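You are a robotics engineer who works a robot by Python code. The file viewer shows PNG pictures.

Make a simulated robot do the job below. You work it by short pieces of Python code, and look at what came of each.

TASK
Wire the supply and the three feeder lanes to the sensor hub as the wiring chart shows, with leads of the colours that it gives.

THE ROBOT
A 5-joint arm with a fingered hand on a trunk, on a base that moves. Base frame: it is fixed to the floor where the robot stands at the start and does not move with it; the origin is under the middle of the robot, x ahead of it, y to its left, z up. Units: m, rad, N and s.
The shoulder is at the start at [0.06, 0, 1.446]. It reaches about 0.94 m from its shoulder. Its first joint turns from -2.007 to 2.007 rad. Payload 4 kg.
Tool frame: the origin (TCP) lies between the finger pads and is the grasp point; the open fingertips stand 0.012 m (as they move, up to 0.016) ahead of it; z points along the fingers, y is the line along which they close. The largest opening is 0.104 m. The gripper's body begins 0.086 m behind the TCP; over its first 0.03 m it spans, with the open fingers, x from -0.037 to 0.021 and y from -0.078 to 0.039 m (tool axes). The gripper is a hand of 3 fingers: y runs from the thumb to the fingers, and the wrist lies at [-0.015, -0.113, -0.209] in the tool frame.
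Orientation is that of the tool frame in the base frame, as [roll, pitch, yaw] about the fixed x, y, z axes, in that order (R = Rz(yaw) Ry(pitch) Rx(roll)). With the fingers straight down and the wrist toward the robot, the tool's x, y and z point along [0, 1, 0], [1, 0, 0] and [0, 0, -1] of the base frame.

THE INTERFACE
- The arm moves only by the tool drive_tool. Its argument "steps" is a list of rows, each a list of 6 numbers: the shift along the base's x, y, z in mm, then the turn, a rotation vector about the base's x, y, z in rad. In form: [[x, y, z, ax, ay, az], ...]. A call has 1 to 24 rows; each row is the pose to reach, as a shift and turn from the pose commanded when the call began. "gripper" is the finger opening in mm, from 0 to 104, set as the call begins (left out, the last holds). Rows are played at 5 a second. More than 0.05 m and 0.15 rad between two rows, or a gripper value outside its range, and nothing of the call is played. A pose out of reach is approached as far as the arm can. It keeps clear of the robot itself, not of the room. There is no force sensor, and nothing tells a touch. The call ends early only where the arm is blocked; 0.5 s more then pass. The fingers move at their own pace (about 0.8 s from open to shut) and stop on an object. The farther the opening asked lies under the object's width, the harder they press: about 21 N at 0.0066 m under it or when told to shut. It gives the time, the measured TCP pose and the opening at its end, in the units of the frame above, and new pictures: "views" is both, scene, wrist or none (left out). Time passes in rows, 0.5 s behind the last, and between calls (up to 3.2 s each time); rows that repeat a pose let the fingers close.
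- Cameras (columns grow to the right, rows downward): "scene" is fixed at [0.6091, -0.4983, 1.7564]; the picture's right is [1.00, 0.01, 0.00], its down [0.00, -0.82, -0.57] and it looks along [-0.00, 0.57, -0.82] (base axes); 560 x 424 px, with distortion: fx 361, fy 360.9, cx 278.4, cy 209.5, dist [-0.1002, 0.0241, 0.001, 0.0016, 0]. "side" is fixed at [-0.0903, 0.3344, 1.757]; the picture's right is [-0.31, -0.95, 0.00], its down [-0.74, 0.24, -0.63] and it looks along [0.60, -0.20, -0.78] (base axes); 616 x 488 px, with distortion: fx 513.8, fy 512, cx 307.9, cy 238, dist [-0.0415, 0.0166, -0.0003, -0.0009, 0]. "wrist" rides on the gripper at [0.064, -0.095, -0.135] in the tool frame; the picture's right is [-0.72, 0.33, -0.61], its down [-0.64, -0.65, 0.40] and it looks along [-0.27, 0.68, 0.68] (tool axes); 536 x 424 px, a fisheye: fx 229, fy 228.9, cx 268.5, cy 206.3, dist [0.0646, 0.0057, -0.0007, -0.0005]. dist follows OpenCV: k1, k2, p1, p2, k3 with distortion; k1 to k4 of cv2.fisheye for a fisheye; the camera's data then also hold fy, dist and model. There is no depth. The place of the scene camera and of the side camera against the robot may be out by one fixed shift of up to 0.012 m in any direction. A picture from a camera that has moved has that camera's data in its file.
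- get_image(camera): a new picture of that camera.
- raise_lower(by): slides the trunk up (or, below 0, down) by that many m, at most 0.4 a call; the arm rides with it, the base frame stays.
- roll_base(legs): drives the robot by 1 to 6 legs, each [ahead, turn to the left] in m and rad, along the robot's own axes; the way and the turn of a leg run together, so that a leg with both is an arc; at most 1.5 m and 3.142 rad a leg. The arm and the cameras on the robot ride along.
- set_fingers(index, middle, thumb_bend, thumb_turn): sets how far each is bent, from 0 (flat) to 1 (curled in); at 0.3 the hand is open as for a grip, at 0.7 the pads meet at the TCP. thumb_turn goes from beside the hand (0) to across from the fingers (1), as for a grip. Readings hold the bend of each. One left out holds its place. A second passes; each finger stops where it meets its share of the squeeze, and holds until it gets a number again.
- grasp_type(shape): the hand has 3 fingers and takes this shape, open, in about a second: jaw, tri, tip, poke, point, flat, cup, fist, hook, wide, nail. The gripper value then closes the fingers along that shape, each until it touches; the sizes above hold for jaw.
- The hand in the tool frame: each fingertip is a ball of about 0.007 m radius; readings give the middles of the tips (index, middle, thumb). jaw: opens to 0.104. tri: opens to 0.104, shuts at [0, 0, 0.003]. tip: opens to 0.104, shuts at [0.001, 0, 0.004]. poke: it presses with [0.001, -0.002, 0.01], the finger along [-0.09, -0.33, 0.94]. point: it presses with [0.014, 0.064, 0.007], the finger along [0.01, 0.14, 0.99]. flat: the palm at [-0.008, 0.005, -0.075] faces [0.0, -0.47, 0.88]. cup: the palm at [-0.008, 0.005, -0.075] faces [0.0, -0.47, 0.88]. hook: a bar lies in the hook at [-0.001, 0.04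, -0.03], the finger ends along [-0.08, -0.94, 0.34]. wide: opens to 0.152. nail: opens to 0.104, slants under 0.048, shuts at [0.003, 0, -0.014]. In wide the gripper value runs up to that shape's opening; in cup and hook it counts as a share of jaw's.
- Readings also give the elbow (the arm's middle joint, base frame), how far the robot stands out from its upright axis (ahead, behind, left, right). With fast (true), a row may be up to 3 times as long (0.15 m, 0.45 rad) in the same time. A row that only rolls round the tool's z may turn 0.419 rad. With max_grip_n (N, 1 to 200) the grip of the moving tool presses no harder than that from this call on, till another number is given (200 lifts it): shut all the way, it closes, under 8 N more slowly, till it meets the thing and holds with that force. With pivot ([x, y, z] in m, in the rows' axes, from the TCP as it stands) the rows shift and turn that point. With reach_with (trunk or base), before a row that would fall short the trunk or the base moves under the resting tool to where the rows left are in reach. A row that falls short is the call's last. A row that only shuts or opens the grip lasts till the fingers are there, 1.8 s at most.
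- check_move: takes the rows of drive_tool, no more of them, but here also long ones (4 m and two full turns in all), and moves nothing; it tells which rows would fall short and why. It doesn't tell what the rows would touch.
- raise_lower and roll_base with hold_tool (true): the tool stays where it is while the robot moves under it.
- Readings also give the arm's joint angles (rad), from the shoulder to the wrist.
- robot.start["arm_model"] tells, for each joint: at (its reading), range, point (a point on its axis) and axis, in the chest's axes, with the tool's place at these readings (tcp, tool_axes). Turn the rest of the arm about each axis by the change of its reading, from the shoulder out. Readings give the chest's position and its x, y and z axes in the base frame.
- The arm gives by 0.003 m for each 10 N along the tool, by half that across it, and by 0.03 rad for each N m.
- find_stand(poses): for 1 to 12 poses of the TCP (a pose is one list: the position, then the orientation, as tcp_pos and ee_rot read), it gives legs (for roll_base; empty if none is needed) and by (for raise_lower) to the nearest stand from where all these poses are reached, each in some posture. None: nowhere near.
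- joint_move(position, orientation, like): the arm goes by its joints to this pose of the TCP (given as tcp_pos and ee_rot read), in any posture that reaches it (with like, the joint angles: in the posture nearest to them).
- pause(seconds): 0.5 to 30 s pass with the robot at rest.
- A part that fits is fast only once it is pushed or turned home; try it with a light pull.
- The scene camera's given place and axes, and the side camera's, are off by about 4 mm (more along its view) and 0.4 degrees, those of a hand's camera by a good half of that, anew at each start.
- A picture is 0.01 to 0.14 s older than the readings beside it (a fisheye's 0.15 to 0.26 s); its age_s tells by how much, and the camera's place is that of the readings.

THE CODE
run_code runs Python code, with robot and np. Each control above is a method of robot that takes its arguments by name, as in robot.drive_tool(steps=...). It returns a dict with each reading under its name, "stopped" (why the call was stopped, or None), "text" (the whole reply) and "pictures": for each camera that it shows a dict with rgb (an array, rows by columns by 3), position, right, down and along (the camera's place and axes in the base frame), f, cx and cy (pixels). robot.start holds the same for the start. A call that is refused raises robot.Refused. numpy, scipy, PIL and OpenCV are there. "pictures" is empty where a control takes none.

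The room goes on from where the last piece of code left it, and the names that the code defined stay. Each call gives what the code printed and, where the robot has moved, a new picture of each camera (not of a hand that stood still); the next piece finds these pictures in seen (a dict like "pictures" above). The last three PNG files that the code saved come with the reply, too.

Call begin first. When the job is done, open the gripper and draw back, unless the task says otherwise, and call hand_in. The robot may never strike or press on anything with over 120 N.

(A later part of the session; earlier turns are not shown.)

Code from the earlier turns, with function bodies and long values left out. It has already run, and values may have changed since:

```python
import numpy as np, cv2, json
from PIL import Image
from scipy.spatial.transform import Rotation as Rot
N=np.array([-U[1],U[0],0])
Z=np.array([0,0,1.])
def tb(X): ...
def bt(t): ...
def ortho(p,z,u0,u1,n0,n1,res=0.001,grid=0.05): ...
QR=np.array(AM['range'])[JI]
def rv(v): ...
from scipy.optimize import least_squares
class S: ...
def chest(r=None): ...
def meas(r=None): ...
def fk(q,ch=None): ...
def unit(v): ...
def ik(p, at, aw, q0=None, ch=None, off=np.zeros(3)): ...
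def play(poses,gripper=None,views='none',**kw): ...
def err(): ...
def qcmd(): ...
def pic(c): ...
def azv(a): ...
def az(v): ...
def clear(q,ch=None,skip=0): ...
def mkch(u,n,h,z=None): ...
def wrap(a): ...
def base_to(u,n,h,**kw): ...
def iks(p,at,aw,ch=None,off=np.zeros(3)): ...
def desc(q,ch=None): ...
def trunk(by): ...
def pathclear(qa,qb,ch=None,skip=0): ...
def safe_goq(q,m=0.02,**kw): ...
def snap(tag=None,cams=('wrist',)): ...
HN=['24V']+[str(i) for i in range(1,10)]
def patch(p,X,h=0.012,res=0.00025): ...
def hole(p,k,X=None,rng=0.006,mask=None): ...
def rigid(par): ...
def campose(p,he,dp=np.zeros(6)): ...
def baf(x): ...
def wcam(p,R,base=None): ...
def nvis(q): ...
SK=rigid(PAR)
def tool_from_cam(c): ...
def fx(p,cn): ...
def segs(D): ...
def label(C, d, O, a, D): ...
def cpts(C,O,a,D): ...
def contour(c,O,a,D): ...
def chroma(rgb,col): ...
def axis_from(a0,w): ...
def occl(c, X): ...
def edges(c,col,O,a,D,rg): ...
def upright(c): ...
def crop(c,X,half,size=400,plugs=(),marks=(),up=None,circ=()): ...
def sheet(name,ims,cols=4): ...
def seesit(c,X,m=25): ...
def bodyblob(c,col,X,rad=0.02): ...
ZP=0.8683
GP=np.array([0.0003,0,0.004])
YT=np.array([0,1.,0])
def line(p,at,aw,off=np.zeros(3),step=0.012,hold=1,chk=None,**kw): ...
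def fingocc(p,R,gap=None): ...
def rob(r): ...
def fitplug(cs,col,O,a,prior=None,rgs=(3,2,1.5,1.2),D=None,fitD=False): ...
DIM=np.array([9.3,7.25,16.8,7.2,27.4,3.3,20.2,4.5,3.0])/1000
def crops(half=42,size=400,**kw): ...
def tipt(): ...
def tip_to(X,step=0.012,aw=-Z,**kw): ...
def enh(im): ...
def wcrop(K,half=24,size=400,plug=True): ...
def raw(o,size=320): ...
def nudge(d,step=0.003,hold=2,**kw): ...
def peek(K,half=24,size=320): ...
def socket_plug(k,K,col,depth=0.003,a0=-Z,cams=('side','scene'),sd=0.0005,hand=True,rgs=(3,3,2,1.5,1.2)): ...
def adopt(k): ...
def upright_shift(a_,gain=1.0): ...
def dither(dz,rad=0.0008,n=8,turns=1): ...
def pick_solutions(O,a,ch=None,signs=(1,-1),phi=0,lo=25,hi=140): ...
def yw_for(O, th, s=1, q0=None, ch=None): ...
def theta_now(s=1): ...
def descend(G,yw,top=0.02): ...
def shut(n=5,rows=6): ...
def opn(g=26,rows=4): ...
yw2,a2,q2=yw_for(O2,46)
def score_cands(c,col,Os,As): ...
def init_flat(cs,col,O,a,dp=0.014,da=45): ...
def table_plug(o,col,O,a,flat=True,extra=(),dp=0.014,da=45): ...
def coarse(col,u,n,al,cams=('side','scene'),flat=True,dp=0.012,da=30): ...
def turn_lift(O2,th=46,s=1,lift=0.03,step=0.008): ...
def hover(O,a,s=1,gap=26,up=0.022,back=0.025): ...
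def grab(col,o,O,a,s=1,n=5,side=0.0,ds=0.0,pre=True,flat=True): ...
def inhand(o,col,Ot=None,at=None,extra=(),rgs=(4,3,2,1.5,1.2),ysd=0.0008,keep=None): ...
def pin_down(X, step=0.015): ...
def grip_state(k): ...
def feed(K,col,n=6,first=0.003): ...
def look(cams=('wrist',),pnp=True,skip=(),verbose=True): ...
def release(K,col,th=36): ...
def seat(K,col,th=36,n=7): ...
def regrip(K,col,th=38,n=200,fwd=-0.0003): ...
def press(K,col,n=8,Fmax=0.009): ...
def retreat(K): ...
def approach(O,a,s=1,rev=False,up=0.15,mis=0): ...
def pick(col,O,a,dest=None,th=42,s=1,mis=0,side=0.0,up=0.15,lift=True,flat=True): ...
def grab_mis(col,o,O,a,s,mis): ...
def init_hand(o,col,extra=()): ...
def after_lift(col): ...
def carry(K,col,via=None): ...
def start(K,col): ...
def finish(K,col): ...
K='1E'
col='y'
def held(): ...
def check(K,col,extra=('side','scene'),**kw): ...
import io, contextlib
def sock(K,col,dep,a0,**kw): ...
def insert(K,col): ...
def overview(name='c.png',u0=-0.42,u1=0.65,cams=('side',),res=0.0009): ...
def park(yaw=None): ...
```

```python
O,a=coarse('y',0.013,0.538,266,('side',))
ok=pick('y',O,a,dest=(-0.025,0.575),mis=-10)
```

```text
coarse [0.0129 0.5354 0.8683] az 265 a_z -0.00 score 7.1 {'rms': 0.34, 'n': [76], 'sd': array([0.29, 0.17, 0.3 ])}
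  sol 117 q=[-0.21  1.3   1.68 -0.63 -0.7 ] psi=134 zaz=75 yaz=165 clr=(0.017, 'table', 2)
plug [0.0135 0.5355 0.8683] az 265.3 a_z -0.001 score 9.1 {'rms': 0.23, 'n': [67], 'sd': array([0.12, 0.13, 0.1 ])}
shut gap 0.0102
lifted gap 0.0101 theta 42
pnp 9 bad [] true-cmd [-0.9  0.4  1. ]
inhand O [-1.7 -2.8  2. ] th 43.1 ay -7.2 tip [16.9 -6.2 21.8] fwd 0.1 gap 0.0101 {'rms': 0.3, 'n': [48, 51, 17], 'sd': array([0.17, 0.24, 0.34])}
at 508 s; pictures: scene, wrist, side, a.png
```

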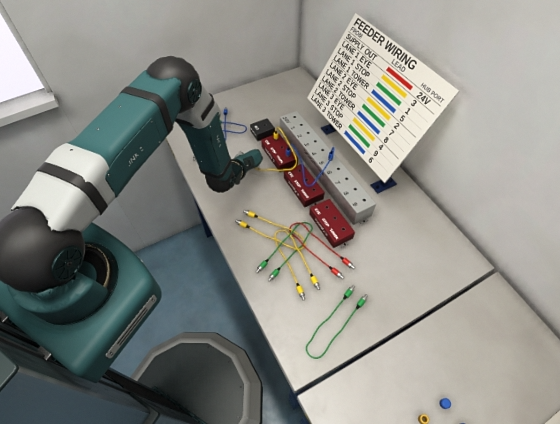

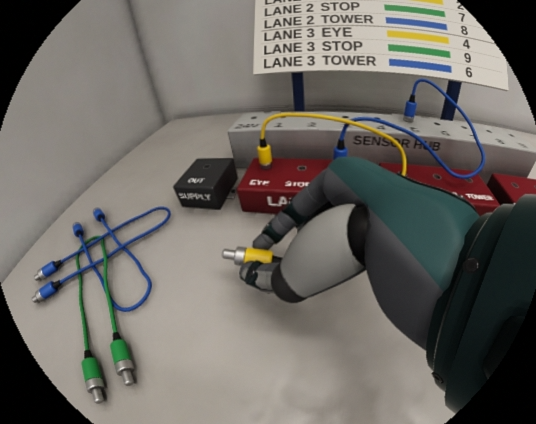

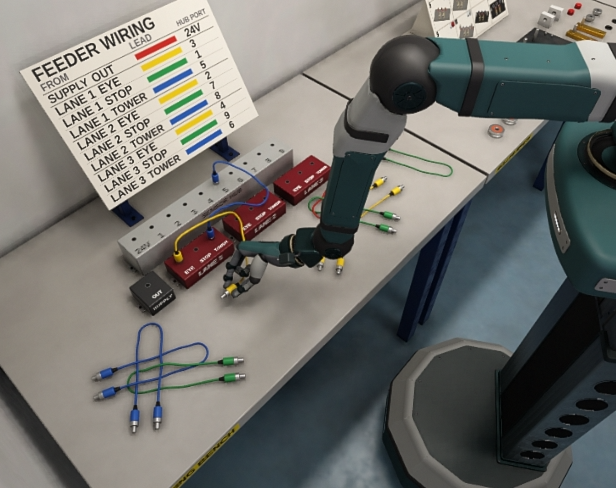

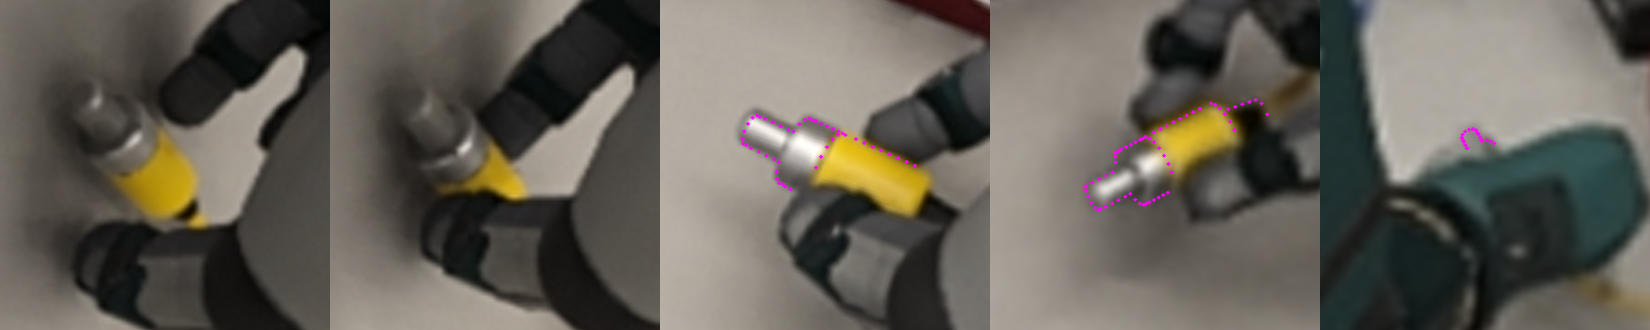

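```python
def carry(K,col,zc=None,via=None):
    S.ims=[]; yw=S.Rc[:,1].copy(); t=tb(S.pc+S.Rc@GP); zc=zc or (0.995 if K in HN else 0.985)
    line(bt([t[0],t[1],max(0.96,t[2])]),YT,unit([yw[0],yw[1],0]),GP,0.012,hold=0); held()
    pin_down(bt([t[0],min(t[1],0.62),zc-0.02]) if via is None else bt(via))
    X=SK[K]-N*0.02; X[2]=zc; P0=S.pc+S.Rc@tipt(); M=P0+(X-P0)*0.35; M[2]=zc
    tip_to(M,0.016,hold=0,chk=0.01); tip_to(X,0.016,hold=0,chk=0.01); held()
    tip_to(SK[K]+Z*0.03-N*0.006,0.012,chk=0.005)
    k=check(K,col,keep=(0.0012,0.06),rgs=(5,4,3,2,1.5)); S.ims+=[enh(i) for i in crops(size=260,circ=[(SK[K],0.0045)])]
    tip_to(SK[K]+Z*0.0065-S.e,0.008,chk=0.003,hold=2); held()
    play([(S.pc,S.Rc)]*2,gripper=0,max_grip_n=8); held()
    k=check(K,col,keep=(0.0007,0.035)); S.ims+=[enh(i) for i in crops(size=260,circ=[(SK[K],0.0045)])]
    sheet('a.png',S.ims,6)
K='3'; carry(K,col)
```

```text
q=[-0.22  1.07  1.83 -0.8  -0.9 ] psi=134 zaz=91 yaz=174 clr=(0.1417, 'table', 3) (0.0844, 'lanes', 5)
pnp 8 bad [] true-cmd [-0.9  0.2  0.8]
inhand O [-1.7 -3.   2.1] th 50.5 ay -4.5 tip [19.4 -5.1 19.5] fwd -0.1 gap 0.0101 {'rms': 0.33, 'n': [36, 17, 32], 'sd': array([0.25, 0.24, 0.17])}
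  tip-socket [-3.1 -8.4 30.9] axis [-0.088 -0.1   -0.991] ['24V', '1', '2', '3', '4', '6', '1S', '2E']
pnp 6 bad [] true-cmd [-1.1  0.3  0.8]
inhand O [-1.7 -3.   2.3] th 51.5 ay -3.0 tip [19.7 -4.5 19.3] fwd 0.0 gap 0.0106 {'rms': 0.23, 'n': [38, 0, 31], 'sd': array([0.2 , 0.21, 0.13])}
  tip-socket [-0.9 -0.1  6.4] axis [-0.026 -0.009 -1.   ] ['24V', '1', '2', '4', '1S', '2E']
at 524 s; pictures: scene, wrist, side, a.png
```

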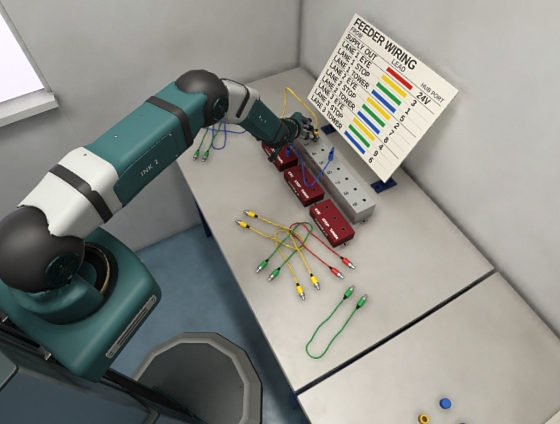

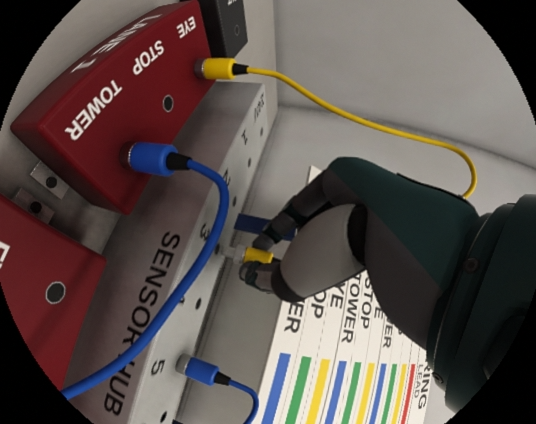

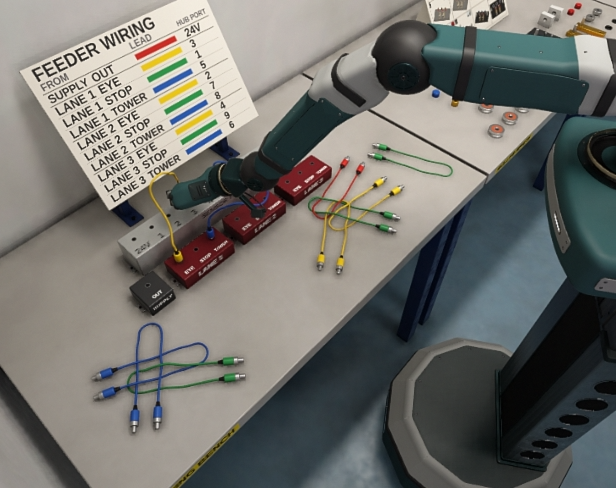

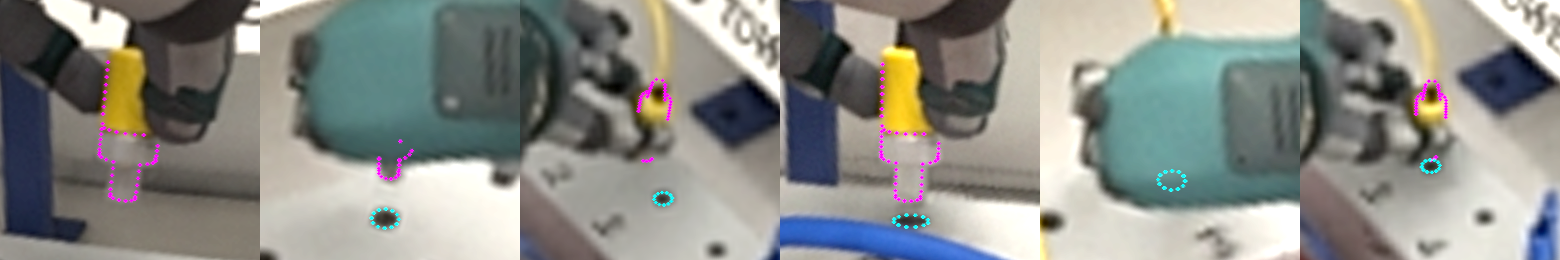

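```python
ok=insert(K,col)
if ok: retreat(K); park(0.2); overview()
```

```text
dep 1.2 lean 0,-1 give 1.1 pnp 5 al -3.6 fw -0.2 gap 9
   kinematic depth 1.3
 dep 1.9 lean 1,-1 give 1.8 pnp 4 al -3.7 fw -0.1 gap 8
   kinematic depth 2.1
 dep 3.3 lean 0,-1 give 2.3 pnp 3 al -4.2 fw -0.1 gap 8
   kinematic depth 2.7
 dep 4.5 lean 3,-3 give 2.6 pnp 3 al -4.4 fw -0.7 gap 11
 dep 4.7 lean 0,0 give 0.7 pnp 7 al 19.2 fw 0.0 gap 28
 dep 3.9 lean 2,-2 give 0.6 pnp 7 al 1.3 fw -2.3 gap 28
 dep 3.9 lean 1,-3 give 0.6 pnp 7 al 2.3 fw -0.0 gap 28
shut gap 0.0105
 dep 3.9 lean 2,-5 give 0.8 pnp 7 al 2.5 fw 0.0 gap 10
 dep 3.9 lean 2,-3 give 1.2 pnp 7 al 2.3 fw -0.4 gap 9
 dep 3.9 lean 1,-2 give 2.8 pnp 7 al 1.9 fw -0.6 gap 9
 dep 4.1 lean 1,-2 give 3.7 pnp 6 al 0.9 fw -1.2 gap 9
 dep 5.3 lean 0,1 give 4.9 pnp 6 al 1.6 fw -0.9 gap 9
 dep 5.2 lean 0,-1 give 6.6 pnp 6 al 1.0 fw -1.3 gap 9
 dep 9.1 lean 1,-0 give 5.1 pnp 6 al 1.8 fw -1.0 gap 10
 dep 9.2 lean 0,-1 give 6.7 pnp 6 al 1.4 fw -1.1 gap 10
 dep 9.1 lean 1,-1 give 8.3 pnp 6 al 0.9 fw -1.1 gap 10
 dep 10.1 lean -0,3 give -0.3 pnp 7 al 23.7 fw 1.9 gap 28
SEATED 3
at 583 s; pictures: scene, wrist, side, b.png, c.png
```

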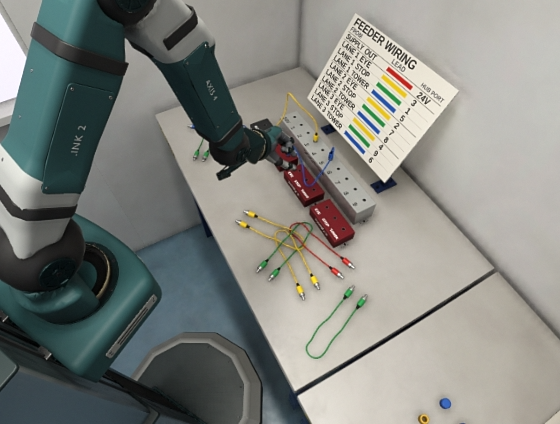

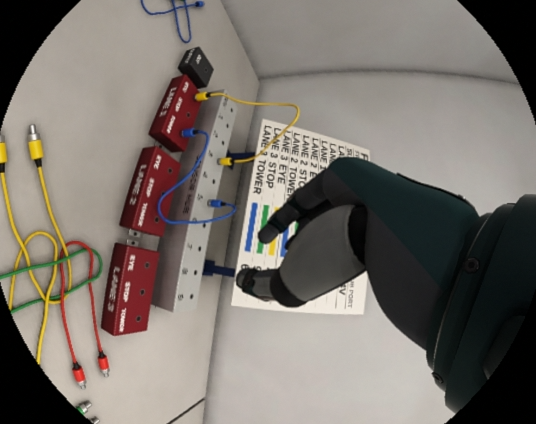

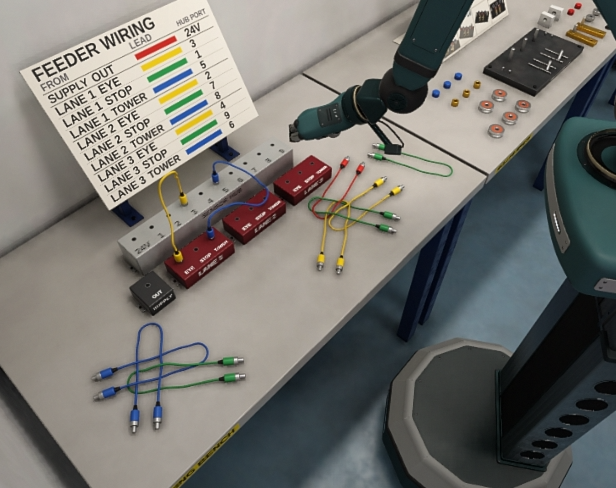

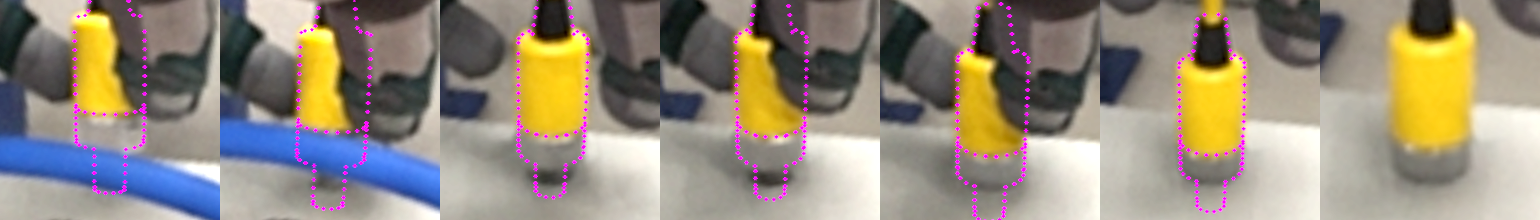

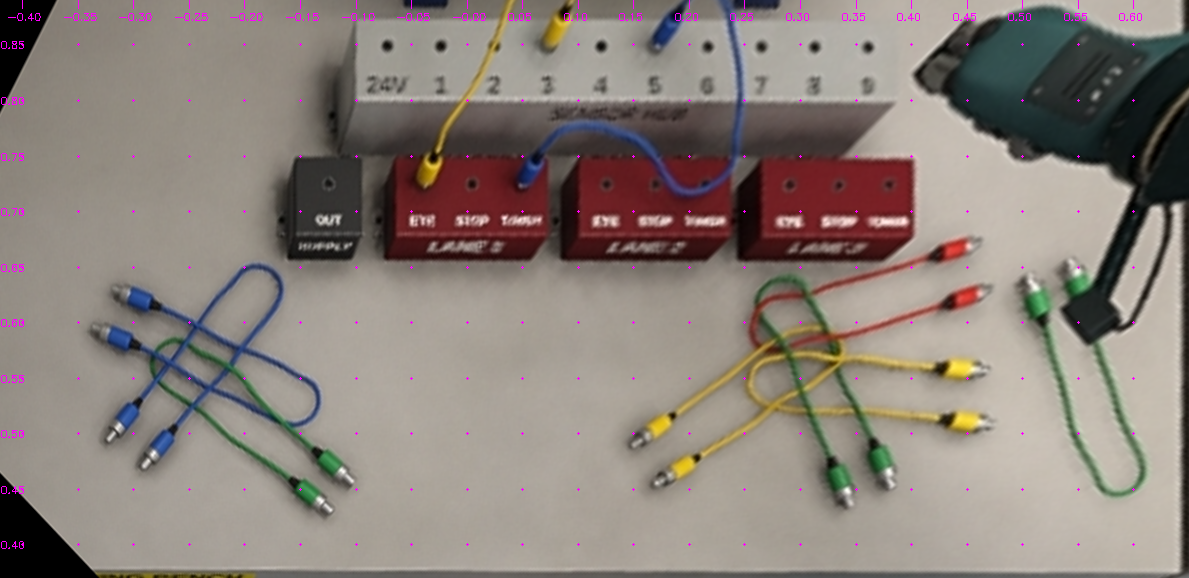

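```python
def press(K,col,n=9,Fmax=0.0085):
    S.loaded=True; a_=S.plug[1]; al0,fw=grip_state(S.k); al=al0; last=S.dep
    for i in range(n):
        d=upright_shift(a_,0.7); m=np.linalg.norm(d); d*=min(1,0.0015/(m+1e-9))
        nudge(d,hold=0); dither(0.002 if m<0.0016 else 0.0007,0.0006); a_,al,fw=sock(K,col,S.dep+0.001,a_,rgs=(5,4,3,2,1.5,1.2)); F=S.e[2]-S.e0[2]
        if S.dep>0.0089 and S.dep-last<0.0005 and F>0.005: break
        if S.dep>0.0097 and F>0.005: break
        if al<-0.005 or abs(fw)>0.0045 or S.r['finger_gap']<0.004 or F>Fmax: break
        last=S.dep
    S.loaded=False
def view_at(u,n,z=0.93,ro=0.0):
    q0=qcmd(); sols=iks(bt([u,n,z]),np.array([0,0,1.]),-Z); q=min(sols,key=lambda q:abs(q[4]-ro))
    qm,_=ik(bt([u,n,1.05]),np.array([0,0,1.]),-Z,q); safe_goq(qm,hold=0); safe_goq(q); return look(verbose=False)
o=view_at(0.40,0.60,0.95)
Image.fromarray(ortho(o['w'],0.865,0.12,0.5,0.42,0.69,0.0003)).save('a.png')
```

```text
at 587 s; pictures: scene, wrist, side, a.png
```

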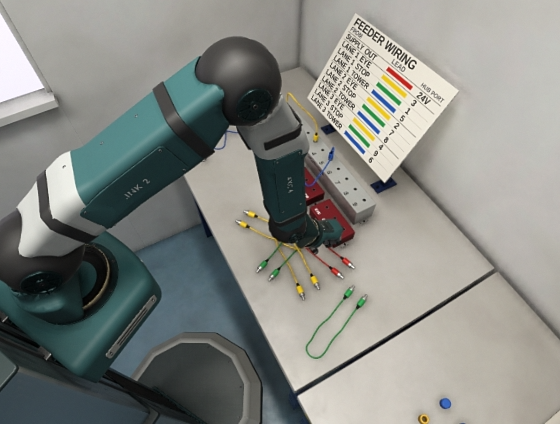

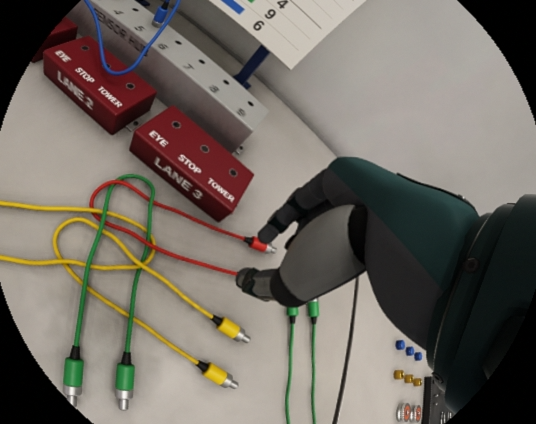

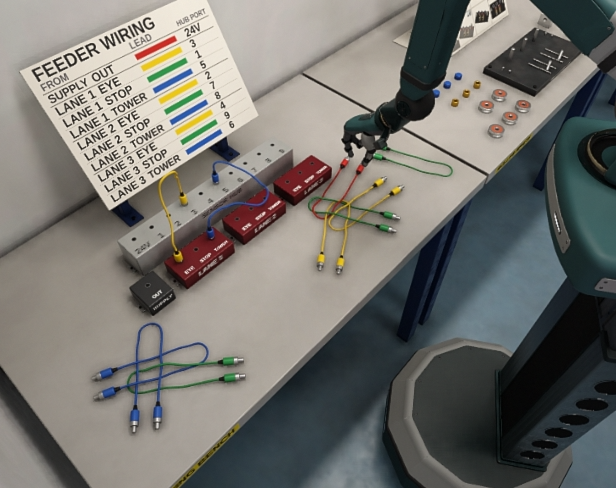

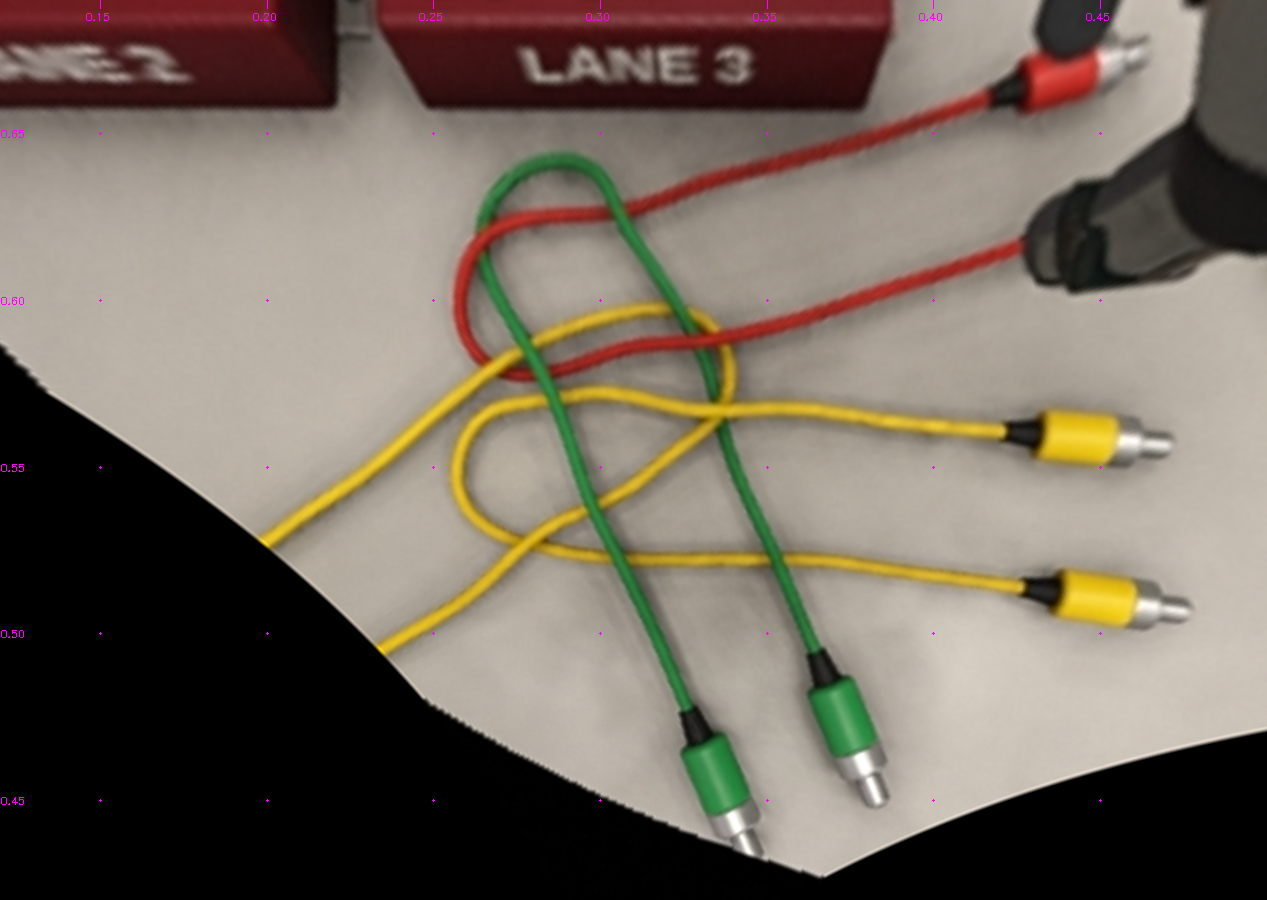

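```python
def margin(q): return float(np.min(np.minimum(q-QR[:,0],QR[:,1]-q)))
def options(O,a,stands,z=None,signs=(1,),mis=(0,)):
    for u,n in stands:
        h=np.degrees(np.arctan2(tb(O)[1]-n,tb(O)[0]-u)); ch=mkch(u,n,h,z)
        for m in mis:
            for s,th,q,yw in pick_solutions(O,rv(Z*np.radians(m))@a,ch,signs,lo=36,hi=142):
                print((u,n),'mis',m,'s',s,'th %.0f'%th,'margin %.2f'%margin(q),desc(q,ch))
O,a,c=table_plug(o,'g',bt([0.335,0.458,ZP]),azv(290)); GB1=(O,a)
options(O,a,[(0.05,0.07),(0.12,0.07),(0.2,0.07),(0.72,0.07),(0.8,0.07)],1.3,mis=(0,10,-12))
print(S.r['stands out'])
```

```text
plug [0.3346 0.4587 0.8683] az 293.6 a_z -0.001 score 12.9 {'rms': 0.3, 'n': [70], 'sd': array([0.07, 0.08, 0.1 ])}
(0.05, 0.07) mis 0 s 1 th 58 margin 0.53 q=[-0.09  1.46  1.03  1.48 -2.33] psi=59 zaz=-66 yaz=-156 clr=(0.0152, 'table', 5)
(0.05, 0.07) mis 10 s 1 th 70 margin 0.41 q=[-0.08  1.34  1.24  1.29 -2.59] psi=58 zaz=-56 yaz=-146 clr=(0.0179, 'table', 2)
(0.12, 0.07) mis 0 s 1 th 44 margin 0.41 q=[-0.11  1.54  0.98  1.6  -2.1 ] psi=67 zaz=-66 yaz=-156 clr=(0.0077, 'table', 5)
(0.12, 0.07) mis 10 s 1 th 61 margin 0.61 q=[-0.1   1.34  1.3   1.3  -2.39] psi=67 zaz=-56 yaz=-146 clr=(0.0164, 'table', 2)
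(0.2, 0.07) mis 10 s 1 th 43 margin 0.51 q=[-0.12  1.47  1.17  1.49 -2.09] psi=78 zaz=-56 yaz=-146 clr=(0.0072, 'table', 5)
[0.517, 0.286, 0.326, 0.326]
at 587 s; pictures: none, as the robot has not moved
```

```python
line(S.pc+Z*0.1,np.array([0,0,1.]),-Z,step=0.025,hold=0)
q=qcmd(); safe_goq(np.array([0.0,0.55,2.4,-0.7,0.0])); print(tb(S.pc))
def resync():
    ds=[];ws=[]
    p0,R0_=S.pc.copy(),S.Rc.copy()
    for d in (0.004,0.008,0.004,0.0):
        play([(p0+Z*d,R0_)]*2); pm,Rm=meas(); ds.append(pm-S.pc); ws.append(Rot.from_matrix(Rm@S.Rc.T).as_rotvec())
    d=np.mean(ds,0); w=np.mean(ws,0); S.pc=S.pc+d; S.Rc=rv(w)@S.Rc; print('resync',np.round(d*1000,1),np.round(w*1000,1))
base_to(0.115,0.07,75); trunk(-0.04); resync()
O,a=GB1
ok=pick('g',O,a,th=44)
```

```text
[0.1331 0.5106 1.1102]
base (0.0937, 'bench2', 1) [[0.0, -2.143], [-0.311, 0.0], [0.0, 1.33]]
stand [ 0.109  0.065 75.461] None (array([ 0.7, -2.3, -1.4]), array([-0.007, -0.   , -0.   ]))
trunk [0.1084, -0.0661, 1.317] (array([ 1.7, -2.2,  0.1]), array([-0.005,  0.   ,  0.001]))
resync [ 1.3 -1.2 -1.4] [-5.3  0.6  1.5]
  sol 50 q=[ 0.2   1.54  0.98  1.53 -2.2 ] psi=64 zaz=-66 yaz=-156 clr=(0.0112, 'table', 5)
plug [0.3346 0.4619 0.8683] az 295.2 a_z -0.001 score 10.3 {'rms': 0.28, 'n': [66], 'sd': array([0.13, 0.09, 0.1 ])}
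plug [0.3346 0.4613 0.8683] az 295.8 a_z -0.001 score 10.4 {'rms': 0.31, 'n': [60], 'sd': array([0.12, 0.09, 0.1 ])}
   off along 1.0 side 0.4 yaw 1
shut gap 0.0183
at 619 s; pictures: scene, wrist, side, a.png
```

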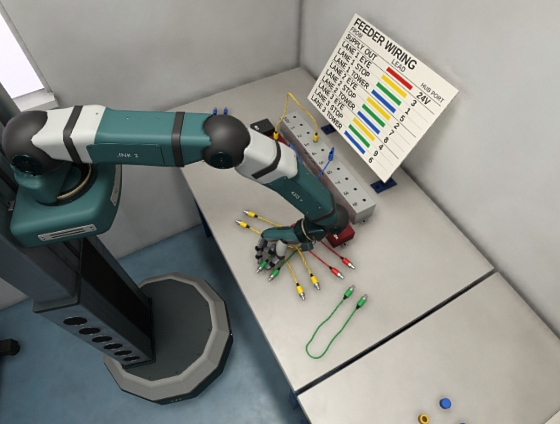

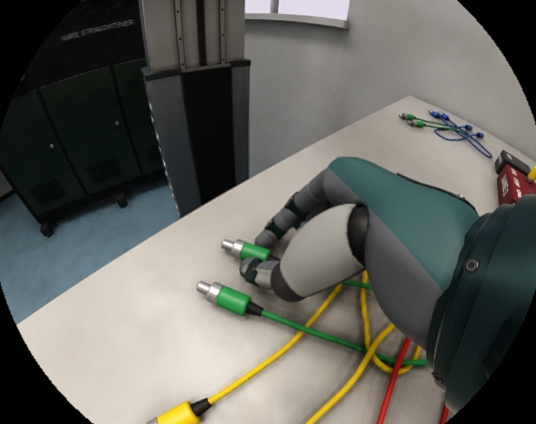

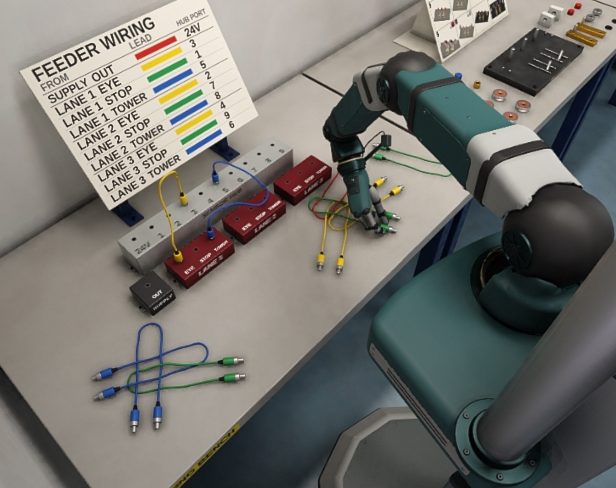

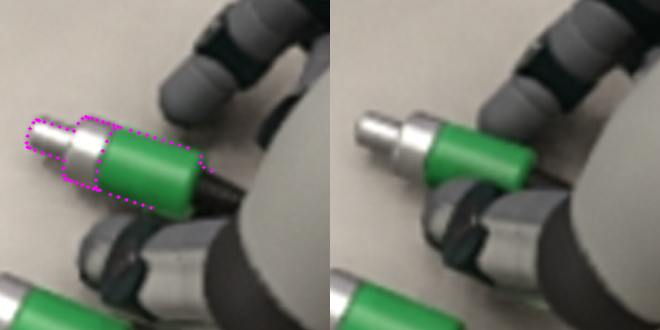

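```python
print(err(),S.r['finger_gap'],S.r['fingertips'], (meas()[0]+meas()[1]@GP)[2]-ZP)
yw=unit([S.Rc[0,1],S.Rc[1,1],0])
line(S.G-Z*0.001,YT,yw,GP,0.005,hold=3); print(err(),S.r['finger_gap'])
if S.r['finger_gap']>0.0135: line(S.G,YT,yw,GP,0.005,hold=3); print(err(),S.r['finger_gap'])
k=look(pnp=False); sheet('a.png',[crop(k['w'],k['p'],45,400)])
```

```text
(array([-0.2, -1.3,  1.5]), array([ 0.001,  0.002, -0.002])) 0.0183 [[0.0011, 0.0127, 0.0029], [-0.0081, -0.0032, -0.057], [0.0009, -0.0139, 0.0019]] -0.0002947763818053062
(array([-0.1, -1.2,  0.5]), array([ 0.   ,  0.   , -0.002])) 0.0171
(array([ 1.2, -0.2, -0.2]), array([ 0.   ,  0.   , -0.002])) 0.0167
at 621 s; pictures: scene, wrist, side, a.png
```

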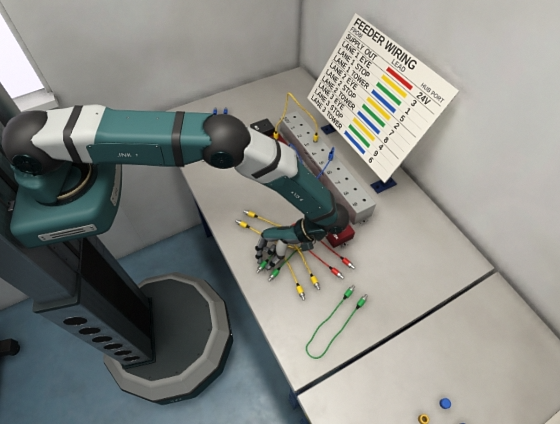

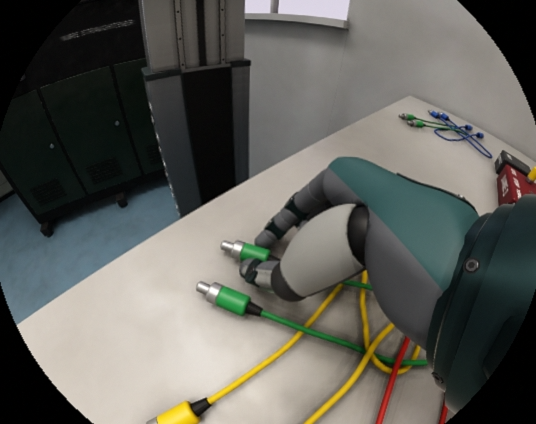

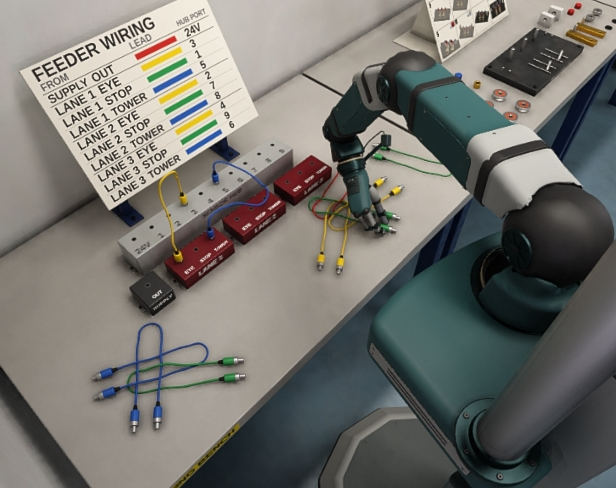

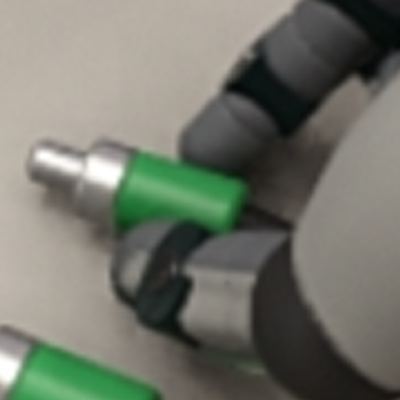

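```python
def tgap(): ft=np.array(S.r['fingertips']); return ft[0][1]-ft[2][1]-0.0145
print(tgap(),S.r['bend'])
opn(24); print(tgap(),S.r['finger_gap'],S.r['bend'])
line(S.G-Z*0.0008,YT,yw,GP,0.005,hold=1); shut(5,8); print(tgap(),S.r['bend'],S.r['fingertips'])
k=look(pnp=False); sheet('a.png',[crop(k['w'],k['p'],45,400)])
```

```text
0.013299999999999998 [0.65, 0.98, 0.64, 1.0]
0.018299999999999997 0.023 [0.63, 0.97, 0.61, 1.0]
shut gap 0.0101
0.009399999999999997 [0.67, 0.99, 0.65, 1.0] [[0.0007, 0.0103, 0.0035], [-0.0084, -0.0032, -0.0562], [0.0013, -0.0136, 0.003]]
at 626 s; pictures: scene, wrist, side, a.png
```

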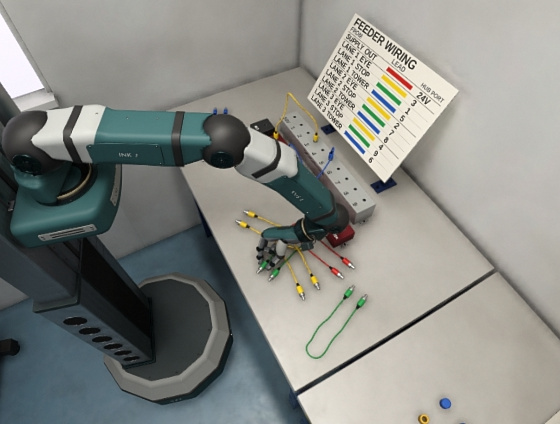

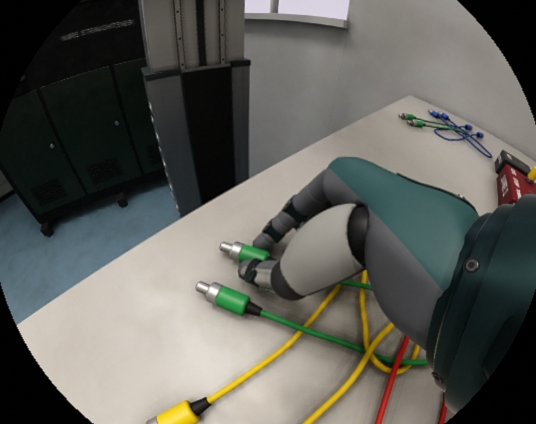

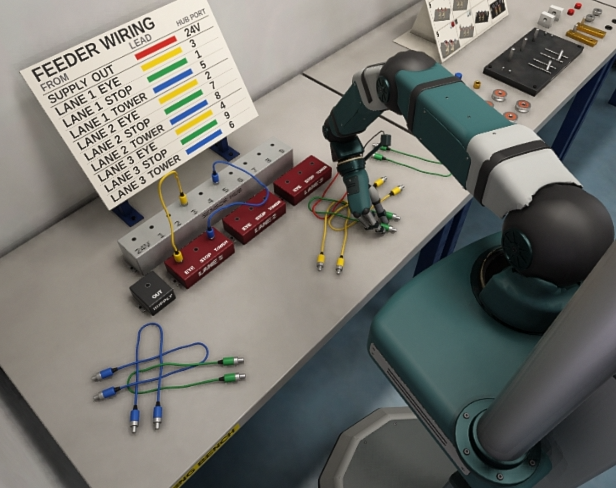

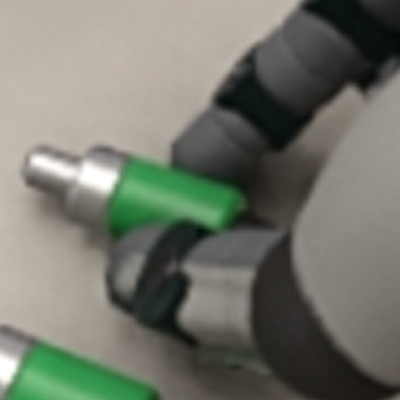

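```python
def grab(col,o,O,a,s=1,n=5,side=0.0,ds=0.0,pre=True,flat=True):
    ims=[]
    for it in range(3):
        ah=unit([a[0],a[1],0]); yw=unit(np.cross(ah,Z))*s; e=o['p']-S.pc
        if it: e[2]=ez
        ez=e[2]; G=O+ah*ds-e+yw*side; G[2]=ZP+0.0008-e[2]
        if it==0: descend(G+Z*0.001,yw,0.016)
        else: line(G+Z*0.001,YT,yw,GP,0.004)
        o=look(verbose=False); O,a,c=table_plug(o,col,O,a,flat=flat,dp=0.012,da=30); ims.append(crop(c,o['p'],45,300,[(O,a)]))
        d=O+ah*ds+yw*side-(o['p']+o['R']@GP); print('   off along %.1f side %.1f yaw %.0f'%(d@ah*1000,d@yw*1000,wrap(az(a)-az(ah))))
        if abs(d@ah)<0.002 and abs(d@yw)<0.003 and abs(wrap(az(a)-az(ah)))<14: break
    line(G-Z*0.001,YT,yw,GP,0.005,hold=1); g=shut(n,7)
    if g>0.0135: opn(23); line(G+Z*0.0003,YT,yw,GP,0.005,hold=1); g=shut(n,8)
    line(G-Z*0.0025,YT,yw,GP,0.005,hold=1)
    S.G=G; k=look(pnp=False); ims.append(crop(k['w'],k['p'],45,300)); S.ims=ims
    return 0.0055<g<0.0135
def after_lift(col):
    k=look(('wrist','side','scene')); init_hand(k,col); inhand(k,col,extra=('side','scene'),rgs=(5,4,3,2,1.5)); S.ims+=crops(size=300)
col='g'; S.ims=[]
turn_lift(S.G,42); held(); after_lift(col)
yw=S.Rc[:,1].copy(); line(bt([0.32,0.49,0.95]),YT,unit([yw[0],yw[1],0]),GP,0.012,hold=0); held()
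pin_down(bt([0.30,0.55,0.98]),0.012)
k=look(('wrist','side','scene')); inhand(k,col,extra=('side','scene'),rgs=(5,4,3,2,1.5),keep=(0.0012,0.08)); S.ims+=crops(size=300)
sheet('a.png',S.ims,6)
```

```text
lifted gap 0.008 theta 42
inhand O [ 0.6 -0.5  7.2] th 45.3 ay -1.6 tip [20.1 -1.3 26.5] fwd 2.2 gap 0.008 {'rms': 0.28, 'n': [59, 53, 73], 'sd': array([0.17, 0.08, 0.21])}
q=[ 0.08  0.81  2.42 -1.08 -1.01] psi=71 zaz=25 yaz=114 clr=(0.1457, 'lanes', 2) (-0.0249, 'table', 2)
Traceback (most recent call last):
  File "code64", line 23, in <module>
    pin_down(bt([0.30,0.55,0.98]),0.012)
    ~~~~~~~~^^^^^^^^^^^^^^^^^^^^^^^^^^^^
  File "code48", line 23, in pin_down
    qb=min(sols,key=lambda q:np.abs(q-q0).sum()); c=pathclear(q0,qb,None,2); print(desc(qb),c); assert c[0]>0.01
                                                                                                       ^^^^^^^^^
AssertionError
at 633 s; pictures: scene, wrist, side
```

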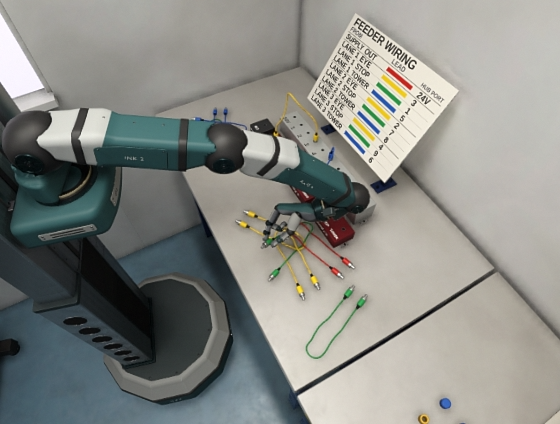

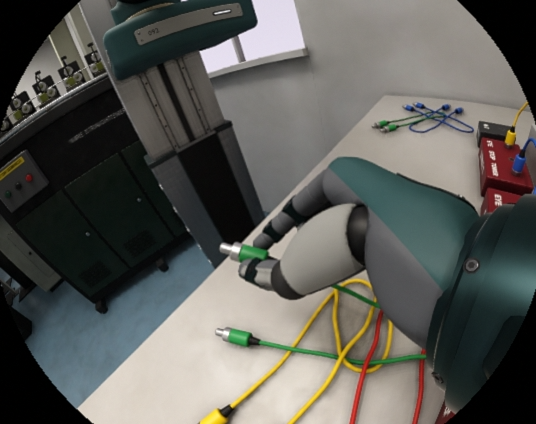

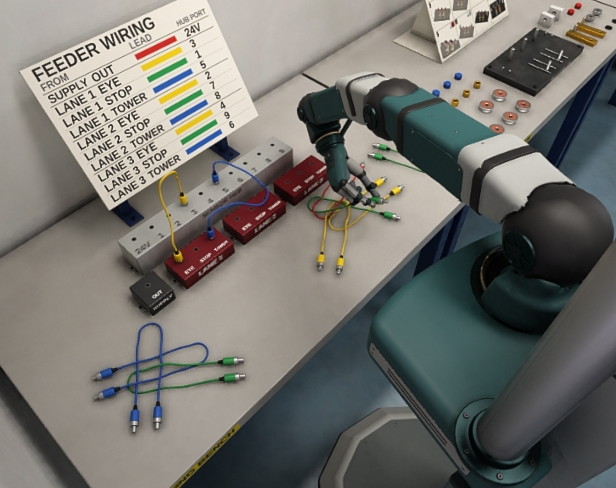

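```python
def ik_pr(p,pitch,roll,q0,ch=None):
    ch=ch or chest()
    def full(v): return np.array([v[0],v[1],v[2],pitch-v[1]-v[2],roll])
    s=least_squares(lambda v:fk(full(v),ch)[0]-p,np.clip(q0[:3],QR[:3,0]+1e-3,QR[:3,1]-1e-3),bounds=(QR[:3,0],QR[:3,1]))
    q=full(s.x); return q,np.linalg.norm(s.fun)+max(0,abs(q[3])-2.0)
def swing_path(qa,qb,n=None,step=0.014,dr=0.08,bump=0.0):
    pa,pb=fk(qa)[0],fk(qb)[0]; A=np.array([qa[1:4].sum(),qa[4]]);B=np.array([qb[1:4].sum(),qb[4]])
    n=int(np.ceil(max((np.linalg.norm(pb-pa)+2*bump)/step,np.linalg.norm(B-A)/dr,1))); q=qa; qs=[]
    for i in range(1,n+1):
        t=i/n; v=A+(B-A)*t; q,e=ik_pr(pa+(pb-pa)*t+Z*bump*np.sin(np.pi*t),v[0],v[1],q); assert e<5e-4,('swing',i,n,e,q); qs.append(q)
    return qs
def swing(qb,m=0.01,hold=1,**kw):
    qs=swing_path(qcmd(),qb,**kw); c=min(clear(q,None,2) for q in qs); assert c[0]>m,c
    ps=[fk(q)[:2] for q in qs]; return play(ps+[ps[-1]]*hold)
def pin_down(X,step=0.015):
    q0=qcmd(); sols=iks(X,S.at,-Z,None,tipt()); sols=[q for q in sols if q[3]<0.5]; assert sols
    qb=min(sols,key=lambda q:np.abs(q-q0).sum()); print(desc(qb)); swing(qb,step=step); held()
pin_down(bt([0.30,0.56,0.98]),0.012)
S.ims=[]; k=look(('wrist','side','scene')); inhand(k,col,extra=('side','scene'),rgs=(5,4,3,2,1.5),keep=(0.0012,0.08)); S.ims+=crops(size=300)
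tip_to(bt([0.30,0.58,1.04]),0.012); held()
sheet('a.png',S.ims,6)
```

```text
q=[ 0.07  0.81  2.39 -1.05 -1.01] psi=71 zaz=26 yaz=114 clr=(0.1403, 'lanes', 2)
pnp 4 bad [] true-cmd [ 2.  -0.4  0.8]
inhand O [ 1.  -1.   5.8] th 62.2 ay 4.8 tip [25.1  1.3 18.5] fwd 2.5 gap 0.0079 {'rms': 0.43, 'n': [44, 3, 44], 'sd': array([0.23, 0.1 , 0.15])}
at 642 s; pictures: scene, wrist, side, a.png
```

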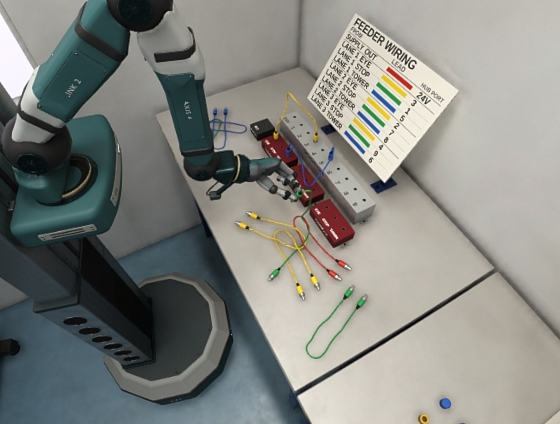

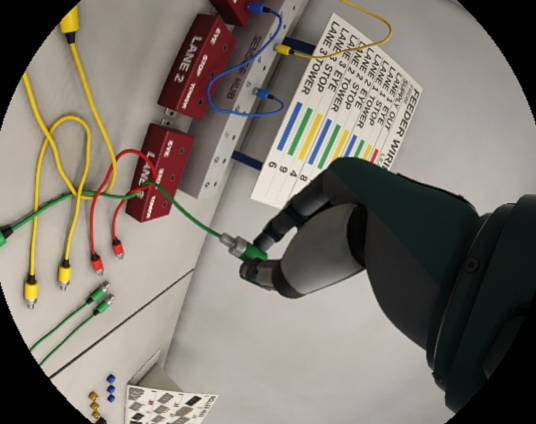

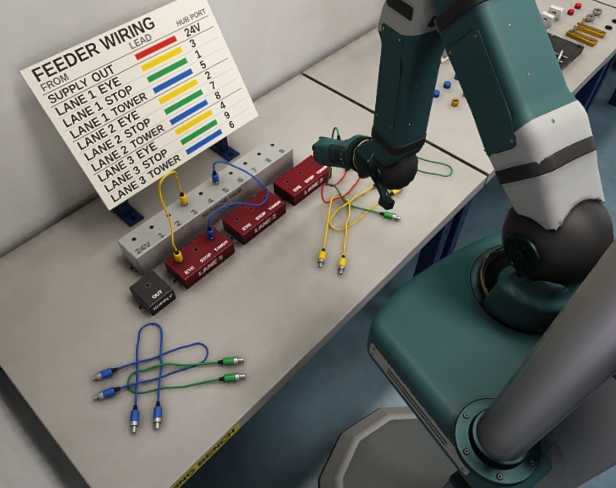

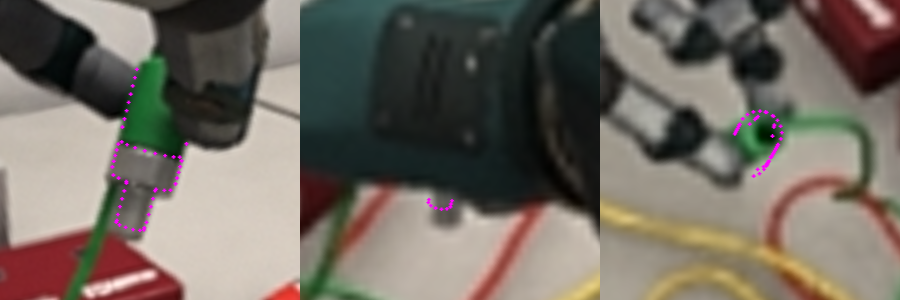

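```python
trunk(0.06); held(); a1=fx(pic('scene'),'scene')
trunk(0.06); held(); a2=fx(pic('scene'),'scene')
k=look(('wrist','side','scene'))
sheet('a.png',[crop(c,bt([0.32,0.56,0.95]),75,450) for c in (a1,a2)]+[crop(k['w'],k['p'],50,450)],3)
```

```text
trunk [0.1078, -0.065, 1.3752] (array([-1.7, -1.5, -0.8]), array([ 0.001,  0.   , -0.004]))
Traceback (most recent call last):
  File "code66", line 2, in <module>
    trunk(0.06); held(); a1=fx(pic('scene'),'scene')
                 ~~~~^^
  File "code54", line 3, in held
    g=S.r['finger_gap']; assert 0.0042<g<0.0135,('lost',g)
                                ^^^^^^^^^^^^^^^
AssertionError: ('lost', 0.0001)
at 644 s; pictures: scene, wrist, side
```

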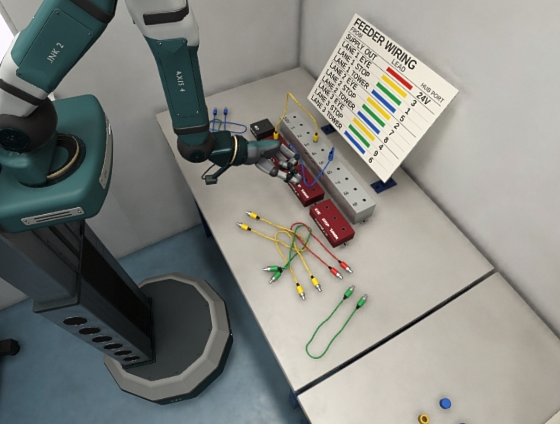

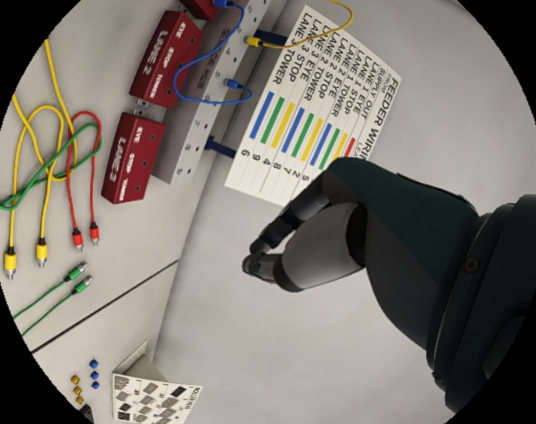

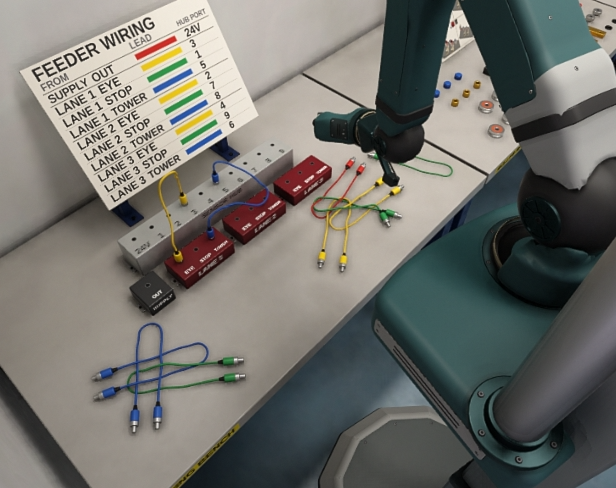

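```python
opn(26); 
q=iks(bt([0.40,0.53,1.0]),np.array([0,0,1.]),-Z); q=min(q,key=lambda q:abs(q[4])); swing(q,step=0.03)
o=look(('wrist','side','scene'),verbose=False); S.side,S.scene=o['side'],o['scene']
Image.fromarray(ortho(o['w'],0.865,0.1,0.55,0.39,0.69,0.0004)).save('a.png')
```

```text
at 650 s; pictures: scene, wrist, side, a.png
```

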